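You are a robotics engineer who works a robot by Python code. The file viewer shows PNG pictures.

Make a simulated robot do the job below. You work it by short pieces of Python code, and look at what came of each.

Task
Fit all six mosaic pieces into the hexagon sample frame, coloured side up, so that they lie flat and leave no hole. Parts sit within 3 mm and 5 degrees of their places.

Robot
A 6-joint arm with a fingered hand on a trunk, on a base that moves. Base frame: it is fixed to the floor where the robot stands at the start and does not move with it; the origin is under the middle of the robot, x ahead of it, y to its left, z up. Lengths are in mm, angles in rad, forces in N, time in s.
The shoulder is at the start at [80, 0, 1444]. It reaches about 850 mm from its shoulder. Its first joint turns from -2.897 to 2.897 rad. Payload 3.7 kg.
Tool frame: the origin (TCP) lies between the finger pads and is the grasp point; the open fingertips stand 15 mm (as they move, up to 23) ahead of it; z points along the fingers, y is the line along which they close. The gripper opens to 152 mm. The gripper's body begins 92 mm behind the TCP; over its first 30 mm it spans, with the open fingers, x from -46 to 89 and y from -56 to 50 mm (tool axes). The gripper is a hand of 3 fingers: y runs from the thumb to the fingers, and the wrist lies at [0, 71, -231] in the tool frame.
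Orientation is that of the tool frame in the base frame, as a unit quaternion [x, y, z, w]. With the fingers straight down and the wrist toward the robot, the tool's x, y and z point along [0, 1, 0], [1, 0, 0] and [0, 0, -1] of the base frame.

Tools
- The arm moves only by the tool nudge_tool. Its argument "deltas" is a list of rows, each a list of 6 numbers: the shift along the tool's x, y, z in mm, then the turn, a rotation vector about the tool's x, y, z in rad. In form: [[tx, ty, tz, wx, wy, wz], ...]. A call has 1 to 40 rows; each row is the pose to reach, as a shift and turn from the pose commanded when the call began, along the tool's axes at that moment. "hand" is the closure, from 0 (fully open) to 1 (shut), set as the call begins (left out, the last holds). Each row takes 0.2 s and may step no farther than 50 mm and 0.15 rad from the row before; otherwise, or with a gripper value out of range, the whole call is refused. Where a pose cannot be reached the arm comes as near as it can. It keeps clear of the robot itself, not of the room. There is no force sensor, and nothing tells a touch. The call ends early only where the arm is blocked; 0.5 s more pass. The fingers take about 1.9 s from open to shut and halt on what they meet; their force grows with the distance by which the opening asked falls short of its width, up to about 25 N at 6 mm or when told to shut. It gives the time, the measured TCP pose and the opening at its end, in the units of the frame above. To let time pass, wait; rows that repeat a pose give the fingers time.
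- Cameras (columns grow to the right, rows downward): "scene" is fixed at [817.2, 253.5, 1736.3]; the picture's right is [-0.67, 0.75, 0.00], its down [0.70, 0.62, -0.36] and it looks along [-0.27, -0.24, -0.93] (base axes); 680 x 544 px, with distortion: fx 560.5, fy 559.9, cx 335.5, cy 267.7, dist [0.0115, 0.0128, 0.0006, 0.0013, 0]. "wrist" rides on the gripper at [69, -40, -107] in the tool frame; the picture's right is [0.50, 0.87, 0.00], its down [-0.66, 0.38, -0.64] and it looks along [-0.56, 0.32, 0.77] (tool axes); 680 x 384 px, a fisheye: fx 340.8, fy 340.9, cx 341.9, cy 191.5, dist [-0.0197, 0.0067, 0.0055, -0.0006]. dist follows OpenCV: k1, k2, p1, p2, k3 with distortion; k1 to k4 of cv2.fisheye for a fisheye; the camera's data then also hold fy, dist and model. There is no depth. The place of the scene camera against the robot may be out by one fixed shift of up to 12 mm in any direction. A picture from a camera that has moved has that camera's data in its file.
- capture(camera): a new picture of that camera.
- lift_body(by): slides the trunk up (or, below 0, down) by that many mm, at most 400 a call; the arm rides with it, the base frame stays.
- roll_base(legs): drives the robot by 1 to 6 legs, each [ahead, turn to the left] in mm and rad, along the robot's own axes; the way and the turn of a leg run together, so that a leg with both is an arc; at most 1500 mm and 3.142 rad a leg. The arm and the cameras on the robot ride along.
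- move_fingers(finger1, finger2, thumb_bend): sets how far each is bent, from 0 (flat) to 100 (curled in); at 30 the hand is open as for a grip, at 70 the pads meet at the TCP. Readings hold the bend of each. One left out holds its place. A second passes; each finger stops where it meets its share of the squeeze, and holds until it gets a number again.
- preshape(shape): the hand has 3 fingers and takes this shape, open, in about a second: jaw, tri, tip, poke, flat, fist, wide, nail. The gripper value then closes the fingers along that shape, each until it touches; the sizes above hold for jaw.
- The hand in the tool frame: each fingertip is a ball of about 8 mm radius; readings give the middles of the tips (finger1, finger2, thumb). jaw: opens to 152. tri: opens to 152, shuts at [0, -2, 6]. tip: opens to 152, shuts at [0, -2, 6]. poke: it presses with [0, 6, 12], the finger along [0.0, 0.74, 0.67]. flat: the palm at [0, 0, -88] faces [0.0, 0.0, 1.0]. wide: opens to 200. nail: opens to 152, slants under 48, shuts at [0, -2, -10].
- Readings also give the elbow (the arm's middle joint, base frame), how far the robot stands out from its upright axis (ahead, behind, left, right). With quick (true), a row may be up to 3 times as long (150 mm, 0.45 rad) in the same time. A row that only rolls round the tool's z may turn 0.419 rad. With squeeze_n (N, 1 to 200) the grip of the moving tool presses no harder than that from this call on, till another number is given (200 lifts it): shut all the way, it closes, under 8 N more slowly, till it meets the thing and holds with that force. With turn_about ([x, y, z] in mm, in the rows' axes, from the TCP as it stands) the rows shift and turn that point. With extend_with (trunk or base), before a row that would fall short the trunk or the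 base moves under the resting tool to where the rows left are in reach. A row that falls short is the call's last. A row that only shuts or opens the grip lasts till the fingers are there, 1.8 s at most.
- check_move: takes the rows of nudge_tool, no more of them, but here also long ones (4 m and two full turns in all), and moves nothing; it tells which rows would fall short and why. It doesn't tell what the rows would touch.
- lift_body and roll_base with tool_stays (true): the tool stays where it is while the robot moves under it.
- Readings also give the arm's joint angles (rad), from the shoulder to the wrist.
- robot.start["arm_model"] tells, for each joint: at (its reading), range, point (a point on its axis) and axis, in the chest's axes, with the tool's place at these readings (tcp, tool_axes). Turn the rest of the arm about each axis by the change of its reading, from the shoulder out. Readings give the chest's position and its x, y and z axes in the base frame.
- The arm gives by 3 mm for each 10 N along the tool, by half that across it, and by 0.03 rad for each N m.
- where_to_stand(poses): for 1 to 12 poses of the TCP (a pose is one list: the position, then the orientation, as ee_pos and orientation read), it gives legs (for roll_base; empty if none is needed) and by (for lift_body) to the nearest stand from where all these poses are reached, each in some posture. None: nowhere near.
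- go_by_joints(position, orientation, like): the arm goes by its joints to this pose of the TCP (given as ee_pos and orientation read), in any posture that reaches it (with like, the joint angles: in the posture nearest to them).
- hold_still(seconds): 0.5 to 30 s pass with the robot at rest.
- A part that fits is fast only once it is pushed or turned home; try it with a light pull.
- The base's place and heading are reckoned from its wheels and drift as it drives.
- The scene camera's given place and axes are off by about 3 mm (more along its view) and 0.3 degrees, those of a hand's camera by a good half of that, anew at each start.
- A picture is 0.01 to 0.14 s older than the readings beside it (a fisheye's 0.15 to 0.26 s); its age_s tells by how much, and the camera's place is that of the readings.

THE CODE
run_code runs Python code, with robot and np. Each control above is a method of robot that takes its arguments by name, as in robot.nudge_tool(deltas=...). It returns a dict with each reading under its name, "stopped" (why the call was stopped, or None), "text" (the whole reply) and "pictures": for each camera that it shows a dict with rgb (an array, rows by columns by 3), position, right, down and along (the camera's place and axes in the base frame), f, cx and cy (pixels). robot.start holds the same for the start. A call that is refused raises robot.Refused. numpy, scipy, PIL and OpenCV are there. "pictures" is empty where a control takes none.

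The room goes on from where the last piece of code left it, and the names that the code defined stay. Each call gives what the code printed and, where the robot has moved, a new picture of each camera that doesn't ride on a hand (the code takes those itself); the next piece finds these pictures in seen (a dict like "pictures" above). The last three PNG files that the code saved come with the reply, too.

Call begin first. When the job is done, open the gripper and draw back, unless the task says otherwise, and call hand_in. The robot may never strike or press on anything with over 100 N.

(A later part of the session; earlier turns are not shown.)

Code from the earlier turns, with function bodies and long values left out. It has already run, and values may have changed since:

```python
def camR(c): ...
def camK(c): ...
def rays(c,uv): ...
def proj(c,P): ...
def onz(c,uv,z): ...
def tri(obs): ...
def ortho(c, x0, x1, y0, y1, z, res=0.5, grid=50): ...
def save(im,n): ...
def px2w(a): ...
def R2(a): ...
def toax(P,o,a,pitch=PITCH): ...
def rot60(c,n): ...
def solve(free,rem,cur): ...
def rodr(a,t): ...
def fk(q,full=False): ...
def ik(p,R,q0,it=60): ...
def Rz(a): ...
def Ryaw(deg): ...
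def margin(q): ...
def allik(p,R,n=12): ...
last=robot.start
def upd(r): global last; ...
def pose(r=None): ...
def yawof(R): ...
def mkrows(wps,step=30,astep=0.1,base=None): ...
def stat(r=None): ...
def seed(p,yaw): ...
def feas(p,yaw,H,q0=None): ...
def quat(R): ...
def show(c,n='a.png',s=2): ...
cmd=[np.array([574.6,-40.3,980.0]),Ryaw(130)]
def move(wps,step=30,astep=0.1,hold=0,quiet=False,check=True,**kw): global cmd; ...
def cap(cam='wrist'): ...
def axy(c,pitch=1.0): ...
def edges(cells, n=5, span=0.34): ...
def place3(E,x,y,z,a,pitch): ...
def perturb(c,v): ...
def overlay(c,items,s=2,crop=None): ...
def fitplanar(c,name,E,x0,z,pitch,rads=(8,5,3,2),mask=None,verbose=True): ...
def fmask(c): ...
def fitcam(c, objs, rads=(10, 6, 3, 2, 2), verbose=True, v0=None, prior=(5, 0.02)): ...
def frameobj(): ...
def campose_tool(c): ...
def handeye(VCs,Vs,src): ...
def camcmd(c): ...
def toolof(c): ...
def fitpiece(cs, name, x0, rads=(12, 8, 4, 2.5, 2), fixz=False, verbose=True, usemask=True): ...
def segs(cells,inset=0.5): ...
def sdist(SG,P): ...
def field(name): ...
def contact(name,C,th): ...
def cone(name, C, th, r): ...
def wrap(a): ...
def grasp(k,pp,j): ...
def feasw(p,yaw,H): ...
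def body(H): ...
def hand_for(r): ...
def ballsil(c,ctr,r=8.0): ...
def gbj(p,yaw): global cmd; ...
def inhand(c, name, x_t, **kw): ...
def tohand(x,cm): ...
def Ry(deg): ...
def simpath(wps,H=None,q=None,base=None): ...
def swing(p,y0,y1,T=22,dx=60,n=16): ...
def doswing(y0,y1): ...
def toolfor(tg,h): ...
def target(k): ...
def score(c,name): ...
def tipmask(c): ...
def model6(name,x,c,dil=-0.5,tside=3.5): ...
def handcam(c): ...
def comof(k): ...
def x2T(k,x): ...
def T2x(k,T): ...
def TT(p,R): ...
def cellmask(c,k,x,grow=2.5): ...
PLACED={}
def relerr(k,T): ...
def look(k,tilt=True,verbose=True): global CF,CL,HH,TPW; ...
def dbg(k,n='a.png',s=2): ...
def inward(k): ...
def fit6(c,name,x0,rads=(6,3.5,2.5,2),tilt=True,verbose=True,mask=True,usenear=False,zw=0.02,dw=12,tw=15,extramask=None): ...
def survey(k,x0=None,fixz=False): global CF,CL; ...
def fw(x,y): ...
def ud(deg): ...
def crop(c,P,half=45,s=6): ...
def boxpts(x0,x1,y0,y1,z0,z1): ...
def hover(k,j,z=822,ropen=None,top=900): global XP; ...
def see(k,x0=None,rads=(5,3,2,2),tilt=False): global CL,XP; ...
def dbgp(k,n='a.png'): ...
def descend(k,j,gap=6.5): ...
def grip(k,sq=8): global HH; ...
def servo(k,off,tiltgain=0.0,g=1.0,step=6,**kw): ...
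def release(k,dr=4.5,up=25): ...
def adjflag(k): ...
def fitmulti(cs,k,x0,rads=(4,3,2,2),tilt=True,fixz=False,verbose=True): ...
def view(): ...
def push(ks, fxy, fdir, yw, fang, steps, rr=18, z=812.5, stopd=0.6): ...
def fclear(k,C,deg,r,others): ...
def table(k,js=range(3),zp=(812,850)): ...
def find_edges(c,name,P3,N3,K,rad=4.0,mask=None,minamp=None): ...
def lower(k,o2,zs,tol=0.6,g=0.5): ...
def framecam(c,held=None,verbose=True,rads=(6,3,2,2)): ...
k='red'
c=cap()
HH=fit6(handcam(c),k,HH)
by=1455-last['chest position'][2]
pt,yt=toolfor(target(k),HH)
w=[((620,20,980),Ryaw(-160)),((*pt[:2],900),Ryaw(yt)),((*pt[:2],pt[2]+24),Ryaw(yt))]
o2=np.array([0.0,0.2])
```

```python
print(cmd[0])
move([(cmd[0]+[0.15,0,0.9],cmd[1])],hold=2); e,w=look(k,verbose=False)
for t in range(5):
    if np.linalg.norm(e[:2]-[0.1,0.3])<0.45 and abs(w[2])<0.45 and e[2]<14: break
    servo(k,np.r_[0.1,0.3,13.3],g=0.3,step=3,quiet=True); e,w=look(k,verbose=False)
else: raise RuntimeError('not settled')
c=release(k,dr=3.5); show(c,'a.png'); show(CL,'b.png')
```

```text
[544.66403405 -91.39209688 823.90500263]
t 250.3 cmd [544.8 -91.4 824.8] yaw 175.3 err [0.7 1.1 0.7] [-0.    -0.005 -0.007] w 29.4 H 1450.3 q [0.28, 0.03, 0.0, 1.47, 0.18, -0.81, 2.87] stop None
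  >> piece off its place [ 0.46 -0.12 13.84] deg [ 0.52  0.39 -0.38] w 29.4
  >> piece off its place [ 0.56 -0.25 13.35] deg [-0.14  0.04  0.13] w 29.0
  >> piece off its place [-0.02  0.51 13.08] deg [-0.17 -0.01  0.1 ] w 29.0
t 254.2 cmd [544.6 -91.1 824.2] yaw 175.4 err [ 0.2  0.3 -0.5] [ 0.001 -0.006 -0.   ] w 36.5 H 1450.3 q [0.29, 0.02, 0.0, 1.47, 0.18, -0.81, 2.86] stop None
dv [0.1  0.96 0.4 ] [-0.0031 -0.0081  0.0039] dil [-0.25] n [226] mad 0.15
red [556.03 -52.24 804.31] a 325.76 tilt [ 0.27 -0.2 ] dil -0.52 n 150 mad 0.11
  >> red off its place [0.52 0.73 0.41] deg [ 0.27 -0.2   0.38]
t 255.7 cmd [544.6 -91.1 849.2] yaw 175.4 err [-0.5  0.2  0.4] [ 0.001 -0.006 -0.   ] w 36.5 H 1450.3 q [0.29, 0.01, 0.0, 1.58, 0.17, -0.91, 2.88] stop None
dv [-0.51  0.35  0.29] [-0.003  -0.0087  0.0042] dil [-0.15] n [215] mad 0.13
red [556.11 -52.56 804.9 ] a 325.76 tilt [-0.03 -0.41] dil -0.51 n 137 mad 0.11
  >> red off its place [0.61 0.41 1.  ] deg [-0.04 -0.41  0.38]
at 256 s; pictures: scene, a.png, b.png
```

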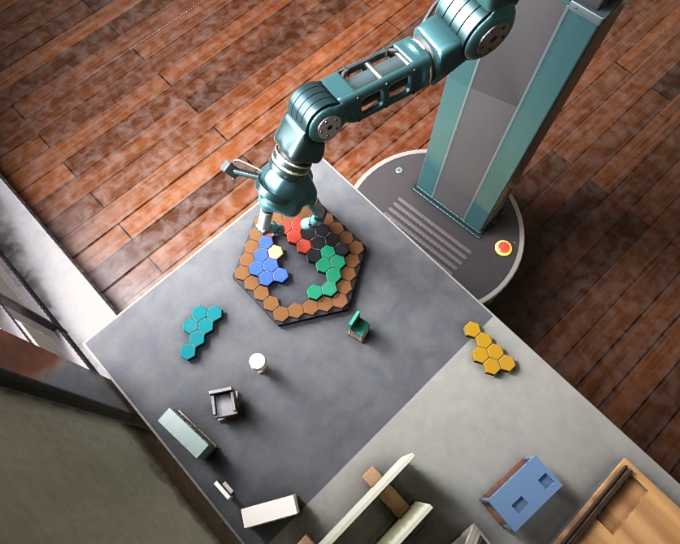

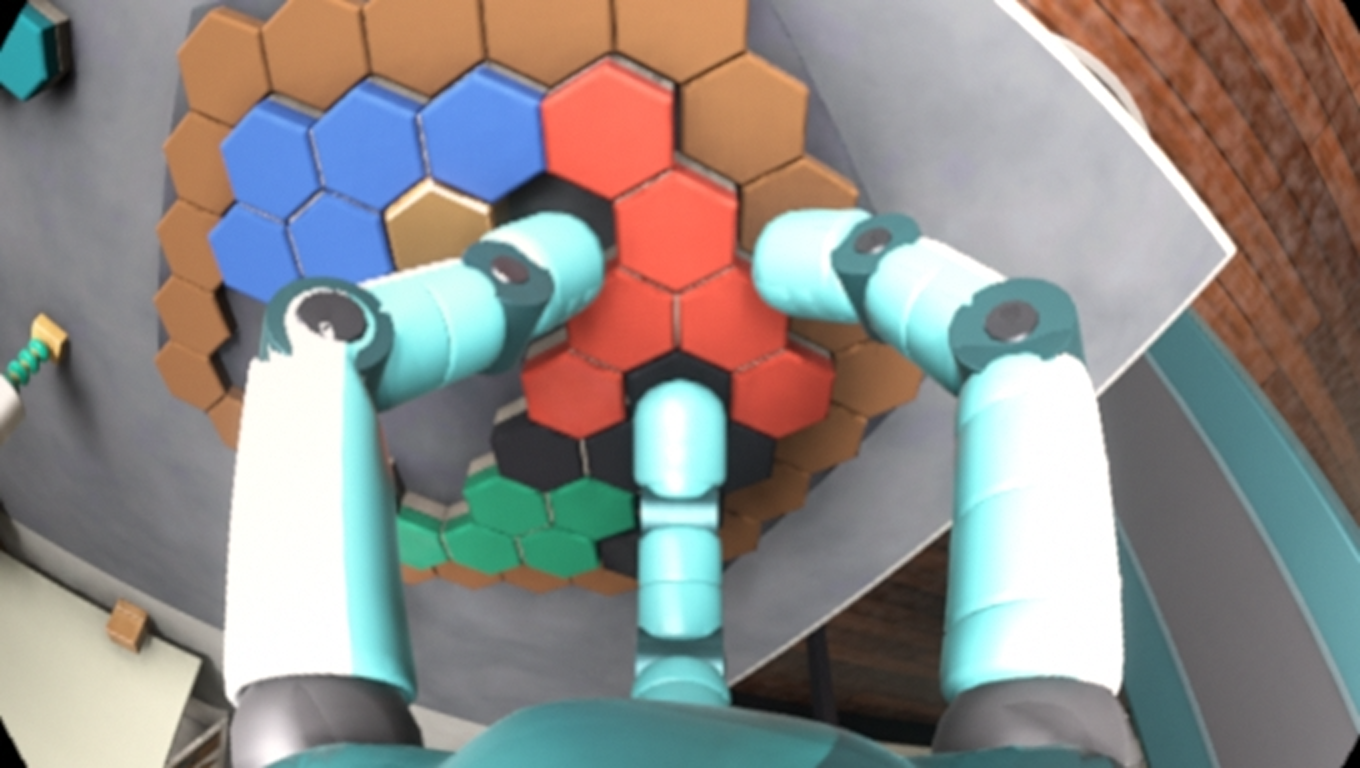

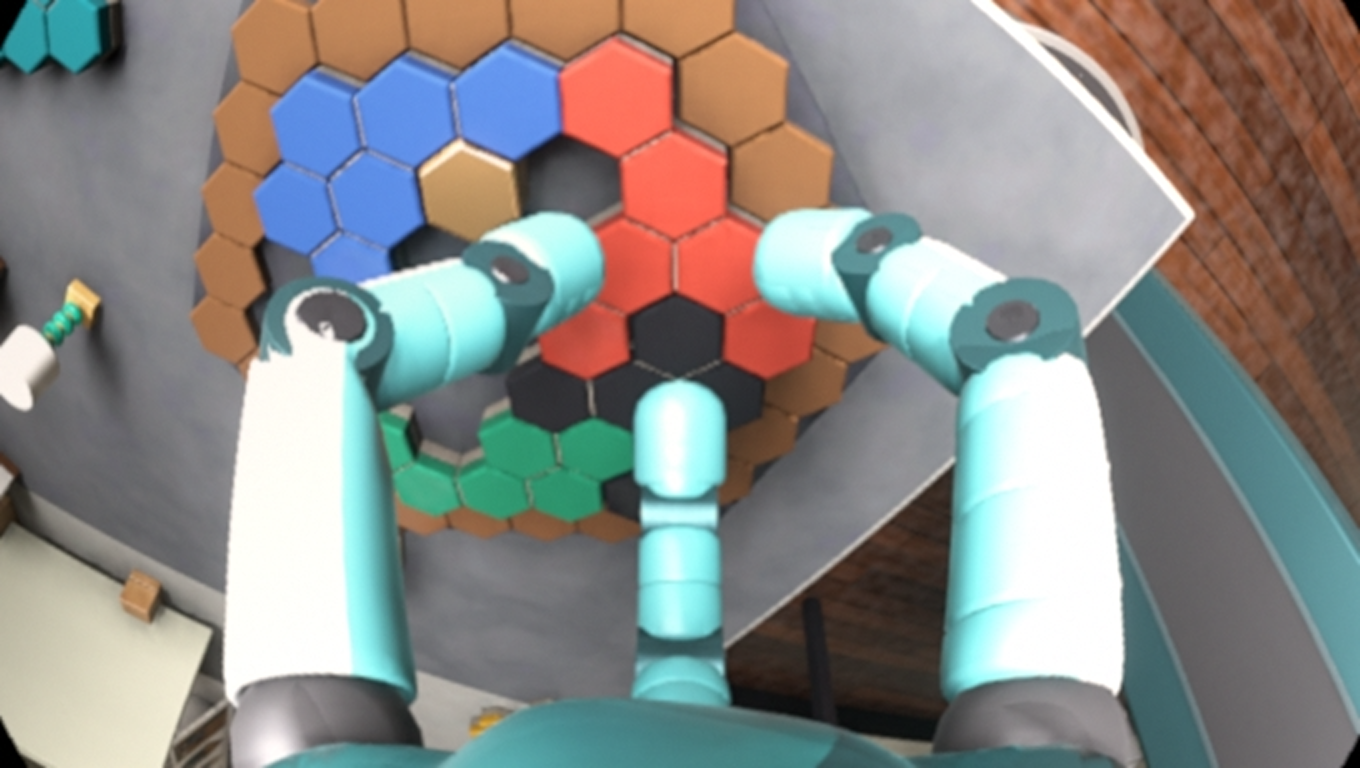

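```python
move([((585,-70,865),Ryaw(180))],hold=2,hand=0.05,quiet=True); vs=[view()]
move([((595,-45,865),Ryaw(-105))],hold=2,astep=0.14,quiet=True); vs.append(view())
move([((595,-50,935),Ryaw(-110))],hand=hand_for(41),quiet=True)
doswing(-110,125)
move([((565,-50,865),Ryaw(90))],hold=3,hand=0.05,astep=0.14,quiet=True); vs.append(view())
for k_ in PLACED:
    fitmulti(vs,k_,PLACED[k_]); PLACED[k_]=fitmulti(vs,k_,PLACED[k_],fixz=True)
save(np.vstack([v['rgb'] for v in vs]),'a.png')
```

```text
margin 0.2
t 269.1 cmd [610.1 -50.  935. ] yaw 125.0 err [0.  0.6 1.5] [-0.001 -0.002 -0.001] w 65.4 H 1450.3 q [-0.02, 0.22, 0.0, 1.62, -0.58, -1.38, -2.17] stop None
  >> green off [-0.09 -0.13  0.32] deg [-0.03  0.07  0.1 ] n [140, 133, 154] mad 0.13
  >> green off [-0.13  0.01  0.02] deg [ 0.   -0.    0.09] n [140, 133, 154] mad 0.17
  >> black off [-0.47  0.65 -0.17] deg [0.14 0.37 0.42] n [105, 86, 65] mad 0.13
  >> black off [-0.47  0.64 -0.  ] deg [0.   0.   0.49] n [105, 86, 65] mad 0.15
  >> blue off [0.13 0.54 0.44] deg [ 0.27 -0.21  0.63] n [168, 161, 146] mad 0.24
  >> blue off [0.13 0.6  0.02] deg [ 0.   -0.    0.79] n [168, 161, 145] mad 0.30
  >> red off [0.33 0.62 0.63] deg [ 0.24 -0.35  0.42] n [147, 133, 149] mad 0.14
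  >> red off [0.24 0.67 0.03] deg [ 0.   -0.    0.25] n [147, 133, 147] mad 0.31
at 271 s; pictures: scene, a.png
```

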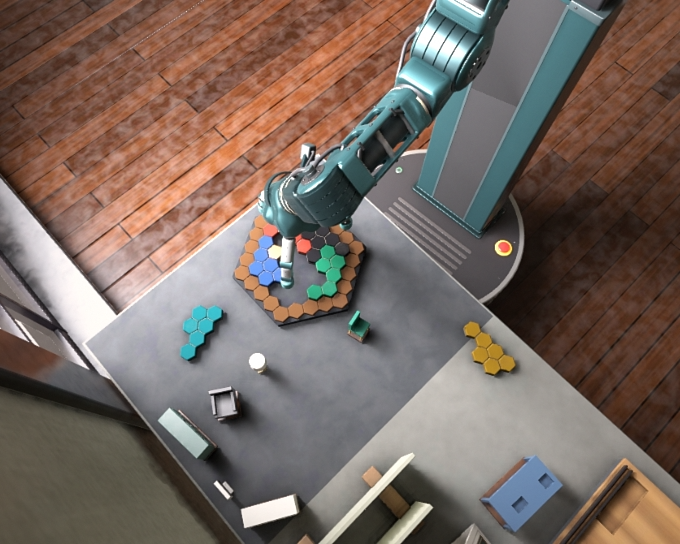

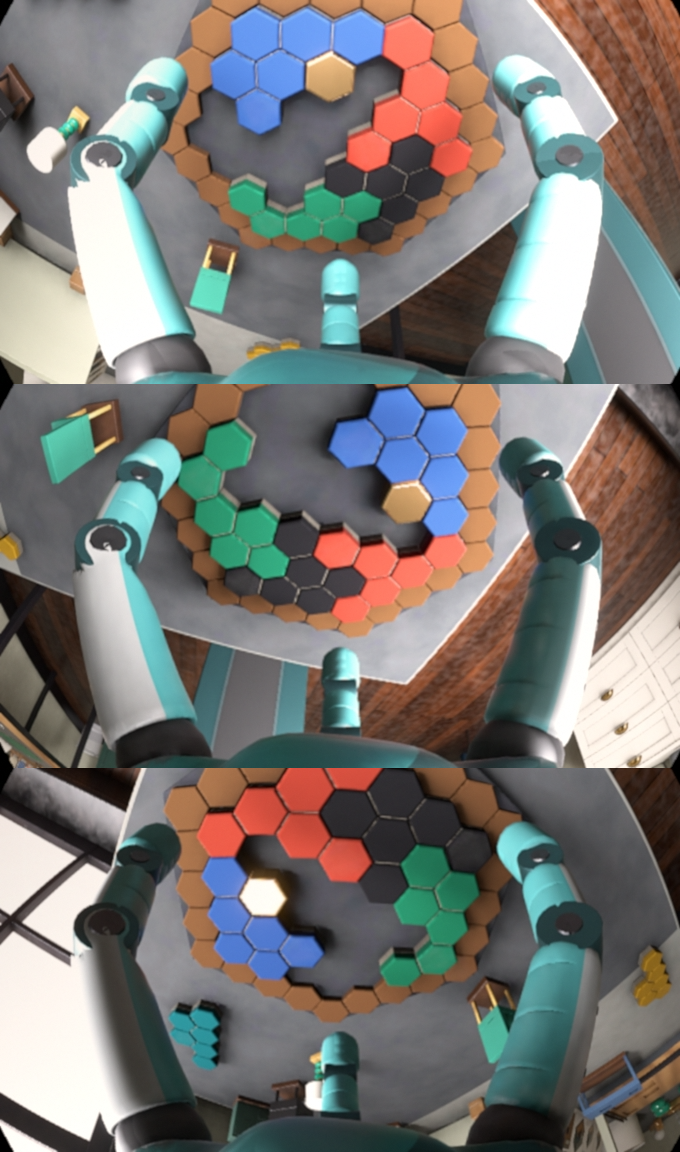

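```python
ZTOP=823.5
def drag(k,fxy,bdir,yw,dist=3.0,press=1.3,rr=14):
    p0=fw(*fxy); u2=ud(bdir)
    move([((*p0,max(cmd[0][2],840)),Ryaw(yw)),((*p0,829),Ryaw(yw))],hold=3,hand=hand_for(rr),quiet=True)
    cf=view(); dp=toolof(cf)[0]-cmd[0]; z=ZTOP-press-dp[2]
    move([((*p0,z),Ryaw(yw))],step=2,hold=2,quiet=True)
    cf=view(); print('tool z',toolof(cf)[0][2].round(2),'lag',(toolof(cf)[0]-cmd[0]-dp).round(1)); fitmulti([cf],k,PLACED[k],fixz=True)
    if dist:
        move([((*(p0+u2*dist),z),Ryaw(yw))],step=0.7,hold=2,quiet=True)
        cf=view(); print('lag',(toolof(cf)[0]-cmd[0]-dp).round(1)); fitmulti([cf],k,PLACED[k],fixz=True)
    move([((*(p0+u2*dist),z+4),Ryaw(yw)),((*(p0+u2*dist),845),Ryaw(yw))],step=4,hold=2,quiet=True)
    cf=view(); PLACED[k]=fitmulti([cf],k,PLACED[k],fixz=True); return cf
cf=drag('blue',(39,-52.5),-55,115); show(cf,'a.png')
```

```text
tool z 823.66 lag [ 0.6 -0.6  1.5]
  >> blue off [0.18 0.55 0.  ] deg [-0.    0.    0.16] n [84] mad 0.16
lag [0.8 0.5 0.9]
  >> blue off [0.23 0.61 0.  ] deg [ 0.   -0.    0.09] n [81] mad 0.18
  >> blue off [0.15 0.48 0.  ] deg [ 0.   -0.    0.33] n [84] mad 0.22
at 278 s; pictures: scene, a.png
```

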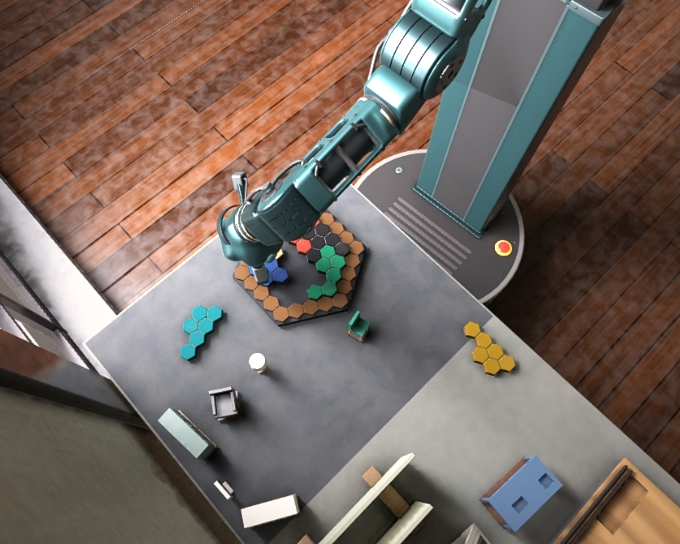

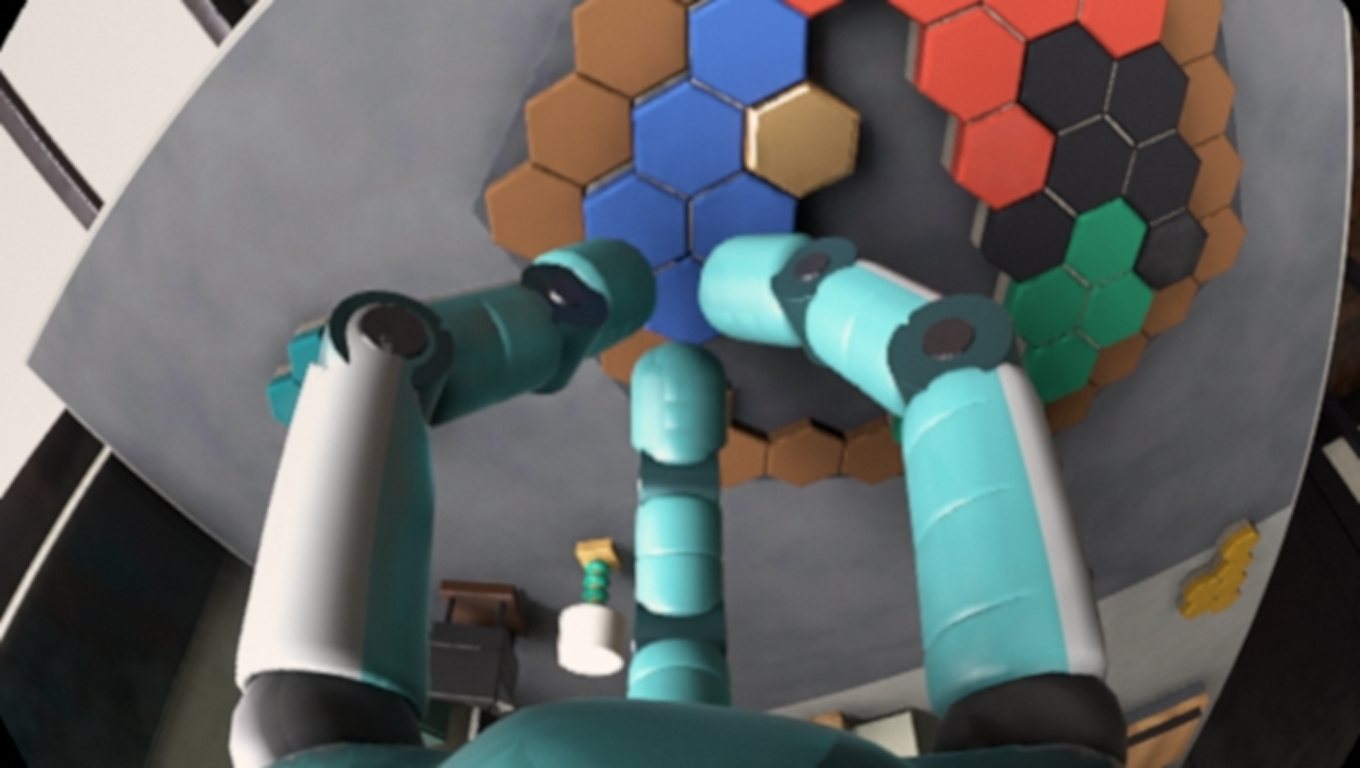

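```python
k='teal'
move([((640,-80,900),Ryaw(130)),((700,-90,1060),Ryaw(139))],step=35,quiet=True)
body(1265)
hover(k,2,top=875); dbgp(k,'a.png')
descend(k,2,7.0)
c=grip(k); hc=handcam(c); fit6(hc,k,HH); save(overlay(hc,[(hc['dbg_'+k][0],(255,255,255)),(hc['dbg_'+k][1],(255,0,0))],2),'b.png')
```

```text
H [104.6, 0.1, 1267.2] err [-0.5 -0.4 -0.2] None
t 286.0 cmd [777.3 -94.5 822. ] yaw 139.0 err [-2.2 -0.6 -0.1] [ 0.003 -0.001 -0.004] w 66.1 H 1266.3 q [0.09, 0.84, 0.0, 0.82, -0.43, -1.1, -2.43] stop None
teal [750.4  -84.7  790.34] a 11.33 tilt [ 0. -0.] dil -0.56 n 133 mad 0.08
   TCP over fit plane 31.66
t 287.5 cmd [778.8 -94.3 799.3] yaw 138.8 err [-0.5 -1.  -0.1] [ 0.004 -0.    -0.001] w 66.1 H 1266.3 q [0.09, 0.86, 0.0, 0.69, -0.46, -1.0, -2.37] stop None
teal [749.36 -84.47 790.33] a 11.09 tilt [0. 0.] dil -0.54 n 139 mad 0.15
   TCP over fit plane 9.01
t 288.2 cmd [777.7 -94.2 797.3] yaw 138.6 err [-1.3 -1.4  0.9] [ 0.003 -0.003 -0.005] w 66.1 H 1266.3 q [0.09, 0.85, 0.0, 0.7, -0.47, -1.0, -2.36] stop None
teal [749.48 -84.62 790.  ] a 11.29 tilt [0. 0.] dil -0.54 n 140 mad 0.15
   TCP over fit plane 7.33
t 290.0 cmd [777.7 -94.2 797.3] yaw 138.6 err [-1.3 -1.3  0.4] [ 0.003 -0.003 -0.003] w 49.6 H 1266.3 q [0.09, 0.85, 0.0, 0.69, -0.47, -1.0, -2.36] stop None
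[[26.6, 16.1, 6.5], [-27.8, 16.0, 6.0], [0.2, -32.0, 4.8]]
teal [27.31 11.08 -6.66] a -127.25 tilt [ 0.26 -0.34] dil -0.55 n 109 mad 0.09
t 291.1 cmd [777.7 -94.2 809.3] yaw 138.6 err [ 0.2 -0.7  0.3] [ 0.003 -0.003 -0.003] w 49.6 H 1266.3 q [0.09, 0.85, 0.0, 0.75, -0.45, -1.05, -2.39] stop None
[[26.9, 14.8, 5.7], [-27.8, 16.0, 6.0], [0.2, -32.0, 4.8]]
teal [27.29 11.11 -6.67] a -127.28 tilt [ 0.27 -0.47] dil -0.55 n 108 mad 0.09
teal [27.28 11.11 -6.67] a -127.28 tilt [ 0.27 -0.47] dil -0.55 n 108 mad 0.09
at 291 s; pictures: scene, a.png, b.png
```

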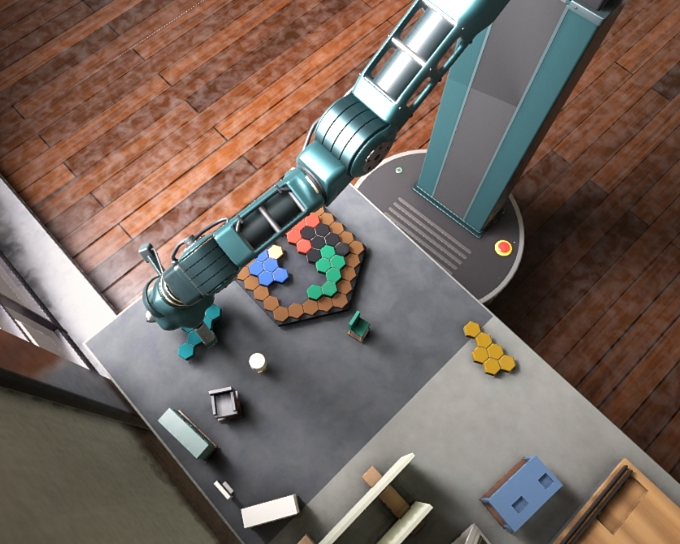

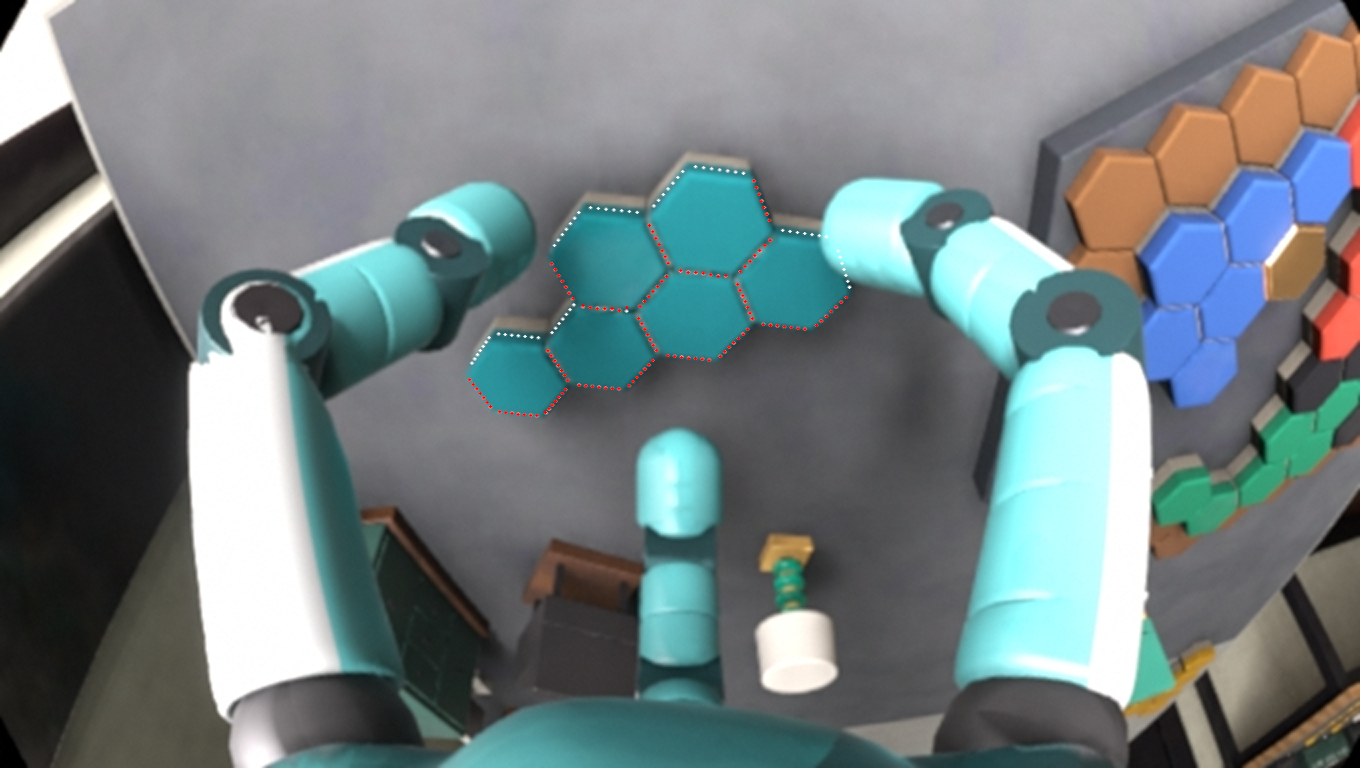

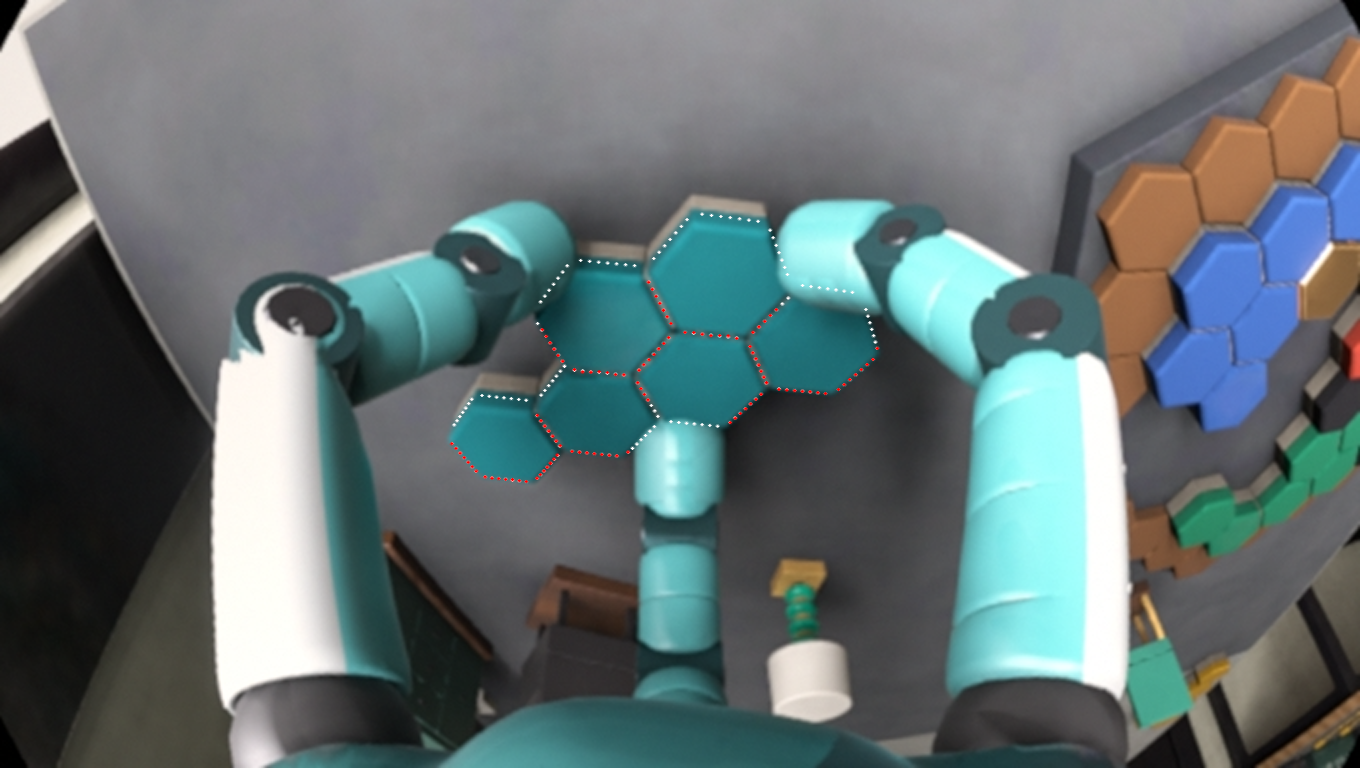

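```python
move([(cmd[0]*[1,1,0]+[0,0,850],cmd[1])],step=20,quiet=True)
by=1420-last['chest position'][2]; upd(robot.lift_body(by=by)); cmd[0]=cmd[0]+[0,0,by]
move([((620,-60,940),Ryaw(125))],step=35,quiet=True)
doswing(125,-95)
pt,yt=toolfor(target(k),HH); print(pt,yt)
w=[((*pt[:2],870),Ryaw(yt)),((*pt[:2],pt[2]+24),Ryaw(yt))]
print(simpath(w)[0])
move(w,astep=0.12,hold=3)
look(k); dbg(k)
```

```text
margin 0.09
t 303.8 cmd [653.3 -50.  935. ] yaw -95.0 err [-1.6 -0.1 -0.1] [ 0.002 -0.002 -0.001] w 49.0 H 1421.0 q [0.29, 0.4, 0.0, 1.45, 0.76, -1.73, 1.46] stop None
[635.16090987  -7.64793535 810.56822707] -87.33916257262092
[0.28 0.29 0.32 0.38 0.45]
t 305.9 cmd [635.2  -7.6 834.6] yaw -87.3 err [-0.7  0.3  1.7] [ 0.004 -0.002 -0.   ] w 48.4 H 1421.0 q [0.18, 0.56, 0.0, 0.83, 0.68, -1.56, 1.28] stop None
teal [27.75 11.36 -6.84] a -126.98 tilt [-0.19 -0.15] dil -0.54 n 90 mad 0.15
dv [-1.26 -0.4   0.24] [ 0.0031 -0.0016  0.0054] dil [-0.31] n [192] mad 0.16
  >> piece off its place [-0.69 -1.07 23.79] deg [0.02 0.09 0.61] w 48.4
at 306 s; pictures: scene, a.png
```

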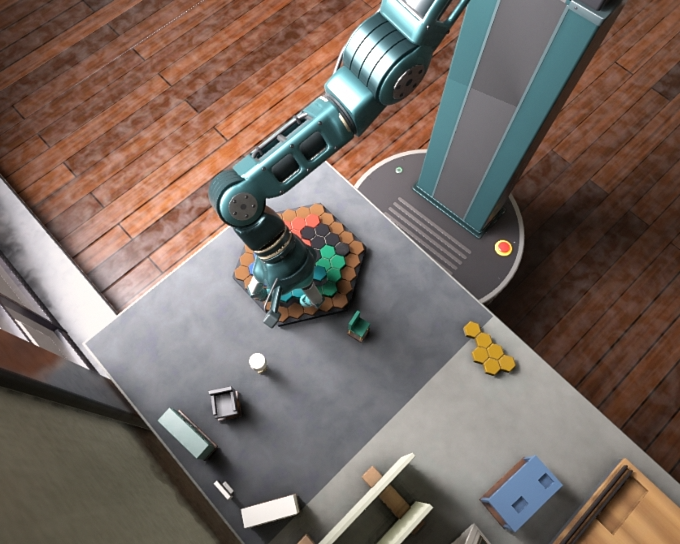

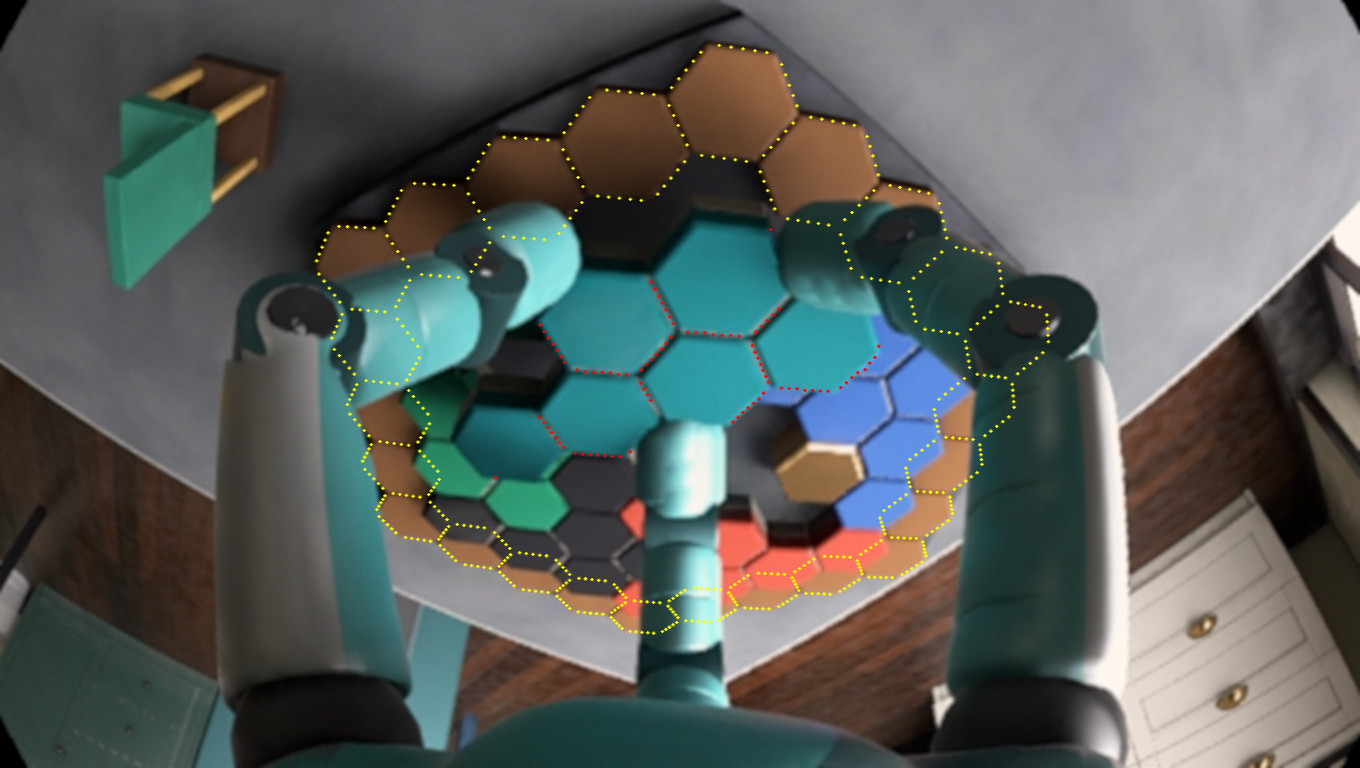

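```python
o2=np.array([0.1,0.3])
servo(k,np.r_[o2,18],g=0.85); look(k,verbose=False)
ok=lower(k,o2,(15,11,7.5,5.0),tol=0.55); print(toolof(CF)[0].round(2),HH.round(2)); dbg(k)
```

```text
t 307.0 cmd [635.9  -6.6 828.8] yaw -87.9 err [-1.3 -0.4  1.6] [ 0.004 -0.002 -0.001] w 48.7 H 1421.0 q [0.17, 0.56, 0.0, 0.78, 0.68, -1.53, 1.27] stop None
  >> piece off its place [-0.2  -0.19 17.97] deg [0.14 0.31 0.06] w 48.7
t 308.1 cmd [636.   -6.4 825.8] yaw -87.9 err [-0.3 -1.1 -0.2] [0.005 0.003 0.001] w 48.6 H 1421.0 q [0.17, 0.57, 0.0, 0.76, 0.68, -1.52, 1.25] stop None
  >> piece off its place [-0.07 -0.23 14.14] deg [0.08 0.15 0.03] w 48.6
  >> piece off its place [ 0.1  -0.17 14.13] deg [ 0.22  0.22 -0.02] w 48.6
t 310.5 cmd [636.1  -5.9 822.7] yaw -87.9 err [-0.6 -1.2  1.4] [0.005 0.003 0.001] w 49.3 H 1421.0 q [0.17, 0.58, 0.0, 0.73, 0.69, -1.5, 1.24] stop None
  >> piece off its place [ 0.84  0.36 11.74] deg [0.67 0.43 0.  ] w 49.3
  >> piece off its place [-0.57  0.2  10.96] deg [ 0.64  0.36 -0.02] w 49.4
  >> piece off its place [-0.49  0.28 10.94] deg [0.57 0.45 0.03] w 49.7
  >> piece off its place [-0.49  0.35 11.05] deg [0.38 0.25 0.03] w 49.6
t 315.1 cmd [636.6  -5.9 819.2] yaw -87.9 err [-2.2 -0.9  0.5] [0.005 0.003 0.002] w 49.7 H 1421.0 q [0.17, 0.59, 0.0, 0.7, 0.69, -1.48, 1.23] stop None
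  >> piece off its place [-0.13  0.66  7.46] deg [ 0.11 -0.05  0.04] w 49.7
t 316.2 cmd [636.7  -6.1 816.7] yaw -87.9 err [-0.3 -0.   0.5] [0.005 0.003 0.002] w 49.8 H 1421.0 q [0.17, 0.6, 0.0, 0.67, 0.69, -1.47, 1.22] stop None
  >> piece off its place [-0.03  0.49  4.88] deg [0.06 0.02 0.01] w 49.8
[635.1   -6.59 815.84] [27.84 11.18 -7.06 -2.22 -0.   -0.  ]
at 316 s; pictures: scene, a.png
```

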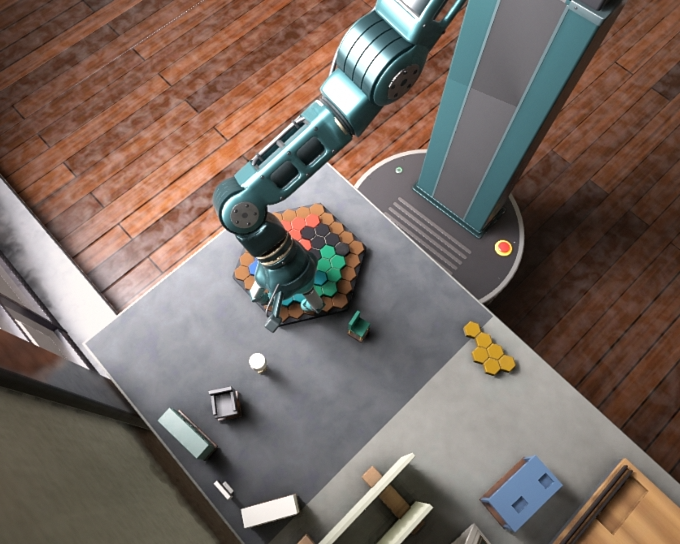

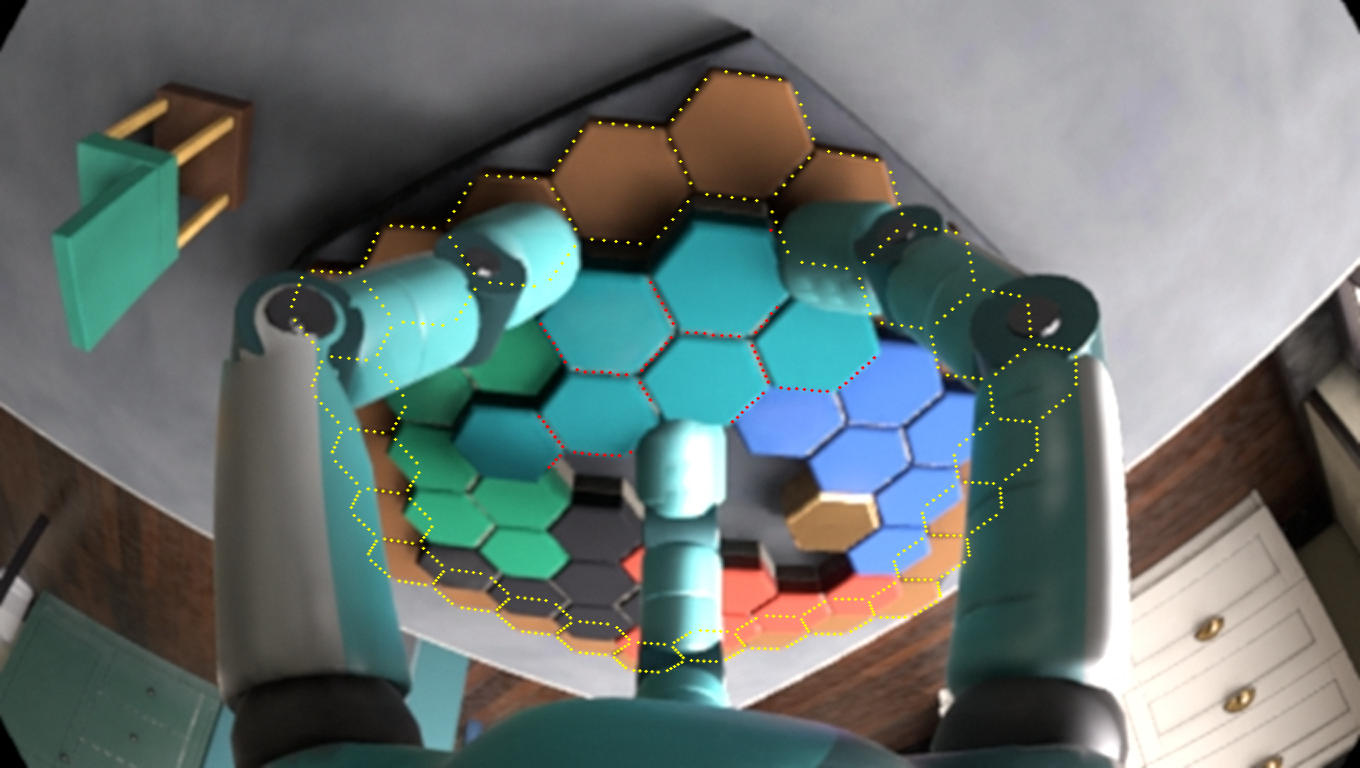

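```python
c=release(k,dr=3.5); show(c,'a.png')
move([((595,-45,865),Ryaw(-105))],hold=4,astep=0.14,hand=0.05,quiet=True); vs=[view()]
move([((590,-70,865),Ryaw(-170))],hold=2,astep=0.14,quiet=True); vs.append(view())
for k_ in PLACED:
    fitmulti(vs,k_,PLACED[k_]); PLACED[k_]=fitmulti(vs,k_,PLACED[k_],fixz=True)
show(vs[1],'b.png')
```

```text
t 317.9 cmd [636.7  -6.1 816.7] yaw -87.9 err [-0.3 -0.   0.9] [0.005 0.003 0.002] w 55.8 H 1421.0 q [0.17, 0.6, 0.0, 0.67, 0.69, -1.47, 1.22] stop None
dv [-1.53 -0.36 -0.99] [0.0032 0.0027 0.0074] dil [-0.5] n [142] mad 0.14
teal [646.59 -34.65 802.66] a 145.55 tilt [-0.66  0.82] dil -0.59 n 116 mad 0.18
  >> teal off its place [-1.01 -0.33 -1.24] deg [-0.66  0.82  0.17]
t 319.5 cmd [636.7  -6.1 841.7] yaw -87.9 err [-0.1 -0.   0.1] [0.005 0.003 0.002] w 56.0 H 1421.0 q [0.17, 0.55, 0.0, 0.87, 0.68, -1.58, 1.31] stop None
dv [-1.12 -0.08  0.18] [0.0036 0.0002 0.0075] dil [-0.23] n [192] mad 0.15
teal [647.33 -34.19 803.87] a 145.55 tilt [0.14 0.24] dil -0.55 n 116 mad 0.14
  >> teal off its place [-0.27  0.13 -0.03] deg [0.14 0.24 0.17]
  >> green off [0.01 0.02 0.13] deg [-0.16  0.47  0.46] n [133, 140] mad 0.14
  >> green off [-0.12  0.06  0.  ] deg [-0.    0.    0.18] n [133, 140] mad 0.14
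  >> black off [-0.21  0.64 -0.17] deg [-0.12  0.5   0.54] n [86, 104] mad 0.12
  >> black off [-0.18  0.61 -0.  ] deg [-0.    0.    0.53] n [86, 104] mad 0.12
  >> blue off [0.01 0.77 0.35] deg [-0.28  0.11  0.57] n [153, 143] mad 0.19
  >> blue off [-0.04  0.72  0.01] deg [-0.    0.    0.61] n [153, 143] mad 0.27
  >> red off [0.5  0.86 0.59] deg [-0.27 -0.23  0.61] n [133, 140] mad 0.14
  >> red off [0.2  0.9  0.01] deg [-0.   -0.    0.54] n [133, 140] mad 0.21
  >> teal off [-0.6   0.23 -0.35] deg [-0.19 -0.65  0.23] n [144, 138] mad 0.17
  >> teal off [-0.51  0.15 -0.01] deg [-0.   -0.    0.32] n [144, 138] mad 0.18
at 323 s; pictures: scene, a.png, b.png
```

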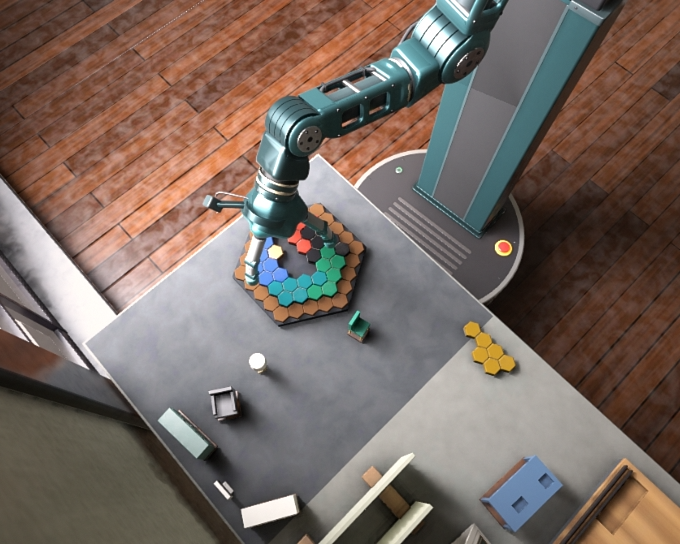

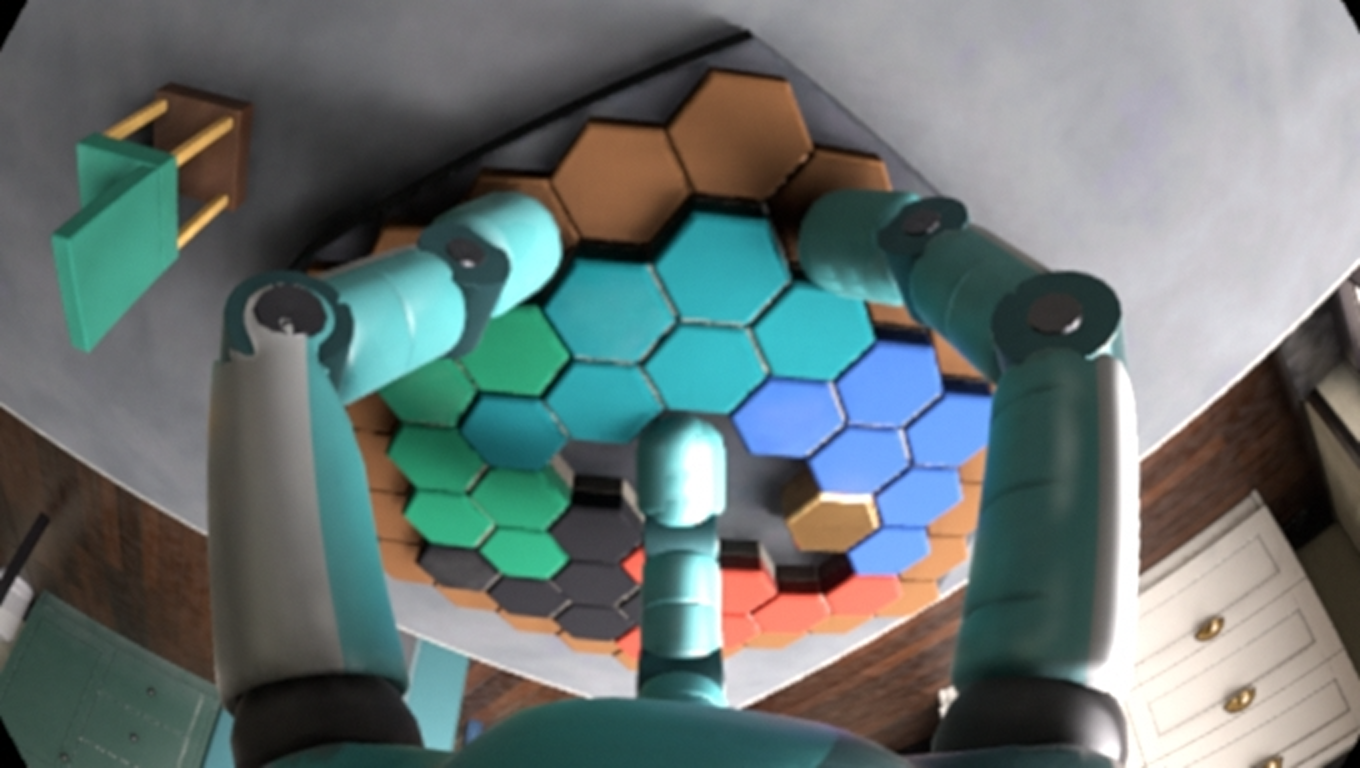

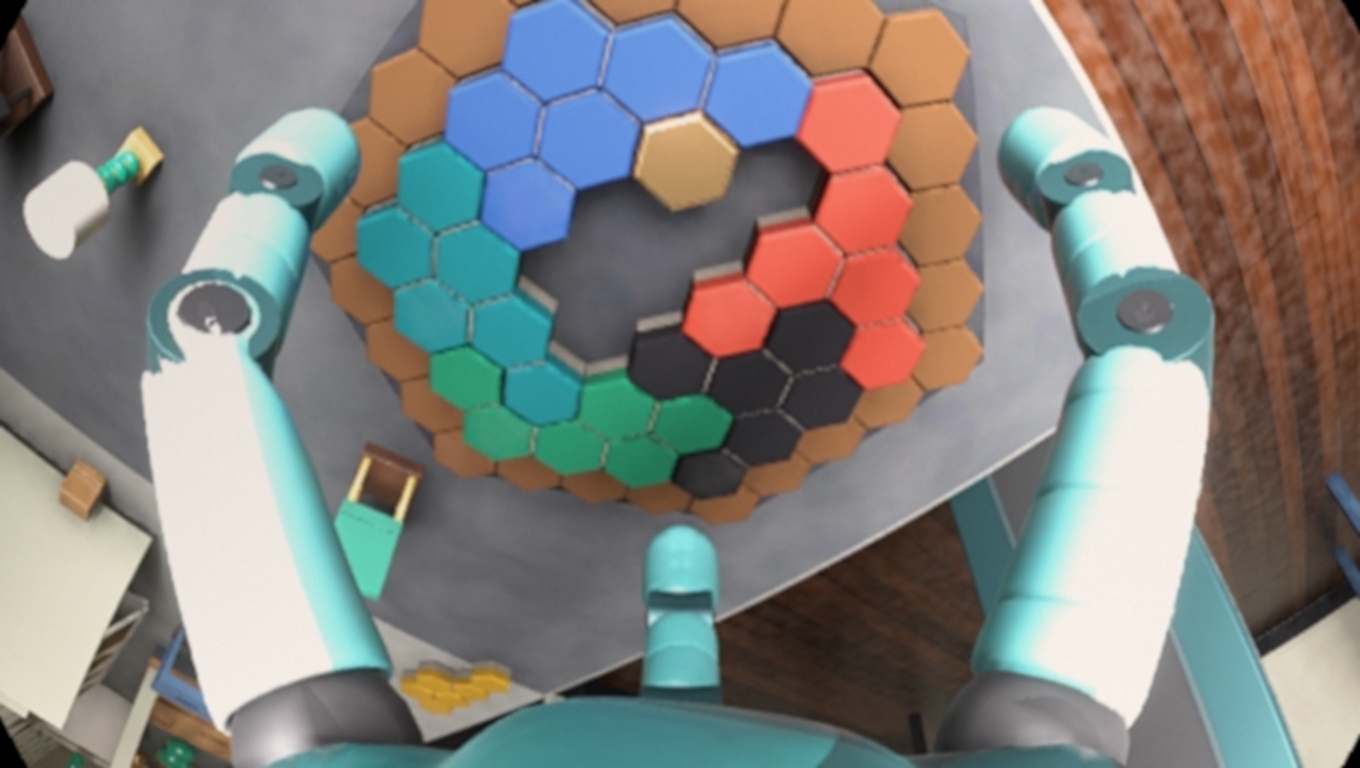

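```python
for P in (fw(0,-15),fw(13,7.5)):
    for yw in (-64.6,-70,-75,-172,-168):
        print(P.round(),yw,[round(min(feasw((*P,z),yw,H) for z in (812,840)),2) for H in (1400,1420,1435,1450,1465)])
```

```text
[586. -55.] -64.6 [np.float64(0.02), np.float64(0.1), np.float64(0.16), np.float64(0.24), -1]
[586. -55.] -70 [np.float64(0.06), np.float64(0.13), np.float64(0.19), np.float64(0.26), -1]
[586. -55.] -75 [np.float64(0.09), np.float64(0.16), np.float64(0.22), np.float64(0.29), -1]
[586. -55.] -172 [np.float64(0.24), np.float64(0.26), np.float64(0.28), np.float64(0.3), np.float64(0.32)]
[586. -55.] -168 [np.float64(0.33), np.float64(0.36), np.float64(0.38), np.float64(0.4), np.float64(0.43)]
[588. -30.] -64.6 [np.float64(0.05), np.float64(0.12), np.float64(0.18), np.float64(0.25), -1]
[588. -30.] -70 [np.float64(0.08), np.float64(0.15), np.float64(0.21), np.float64(0.28), -1]
[588. -30.] -75 [np.float64(0.12), np.float64(0.19), np.float64(0.24), np.float64(0.31), np.float64(0.37)]
[588. -30.] -172 [np.float64(0.15), np.float64(0.17), np.float64(0.19), np.float64(0.2), np.float64(0.22)]
[588. -30.] -168 [np.float64(0.25), np.float64(0.27), np.float64(0.29), np.float64(0.31), np.float64(0.33)]
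at 323 s; pictures: none, as the robot has not moved
```

```python
move([((590,-55,865),Ryaw(-110))],hand=hand_for(10),astep=0.14,quiet=True)
body(1438)
def spread(fxy,rs=(14,16.5),yw=-65):
    P=fw(*fxy)
    move([((*P,845),Ryaw(yw)),((*P,828),Ryaw(yw))],hold=2,hand=hand_for(10),quiet=True)
    cf=view(); dp=toolof(cf)[0]-cmd[0]; print('dp',dp.round(1)); P=P+[0,0.4]-dp[:2]
    move([((*P,826),Ryaw(yw)),((*P,819),Ryaw(yw))],step=3,hold=2,quiet=True)
    cf=view(); lag=toolof(cf)[0]-cmd[0]-dp; print('lag',lag.round(1)); assert lag[2]<2
    move([((*P,812-dp[2]),Ryaw(yw))],step=3,hold=2,quiet=True)
    cf=view(); print('lag',(toolof(cf)[0]-cmd[0]-dp).round(1),last['fingertips'])
    for r_ in rs:
        move([(cmd[0],cmd[1])],hold=3,hand=hand_for(r_),quiet=True); print(r_,np.linalg.norm(np.array(last['fingertips'])[:,:2],axis=1).round(1))
    c=view()
    move([(cmd[0],cmd[1])],hold=3,hand=hand_for(10),quiet=True)
    move([((*P,845),Ryaw(yw))],step=5,hold=1,quiet=True); return c
def allview():
    move([((595,-45,865),Ryaw(-105))],hold=4,astep=0.14,hand=0.05,quiet=True); vs=[view()]
    move([((590,-70,865),Ryaw(-170))],hold=2,astep=0.14,quiet=True); vs.append(view())
    for k_ in PLACED: PLACED[k_]=fitmulti(vs,k_,PLACED[k_],fixz=True)
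    return vs
c=spread((0,-15)); show(c,'a.png')
c=spread((13,7.5)); show(c,'b.png')
vs=allview(); show(vs[1],'c.png')
```

```text
H [104.6, -0.5, 1437.0] err [-1.5 -1.   2.2] None
dp [-1.1 -0.1  0.5]
lag [ 0.2 -0.  -0.4]
lag [-0.2 -0.2 -0.7] [[7.4, 5.3, 5.7], [-8.8, 5.1, 6.0], [0.3, -9.7, 5.8]]
14 [13.4 14.5 14. ]
16.5 [15.3 16.7 17.2]
dp [-0.7 -1.   0.2]
lag [ 0.1  0.9 -0.1]
lag [-0.8  1.1 -0.8] [[8.4, 4.5, 5.5], [-9.5, 4.9, 5.6], [0.0, -10.4, 6.8]]
14 [13.5 14.2 13.4]
16.5 [16.4 15.4 16.6]
  >> green off [-0.1   0.14  0.01] deg [0.   0.   0.21] n [133, 140] mad 0.16
  >> black off [-0.29  0.66 -0.  ] deg [0.   0.   0.53] n [87, 105] mad 0.13
  >> blue off [0.28 0.53 0.01] deg [-0.    0.    0.33] n [158, 155] mad 0.27
  >> red off [-0.83  0.39  0.01] deg [0.   0.   0.33] n [133, 138] mad 0.28
  >> teal off [-0.45  0.21 -0.  ] deg [-0.   -0.    0.41] n [147, 138] mad 0.17
at 352 s; pictures: scene, a.png, b.png, c.png
```

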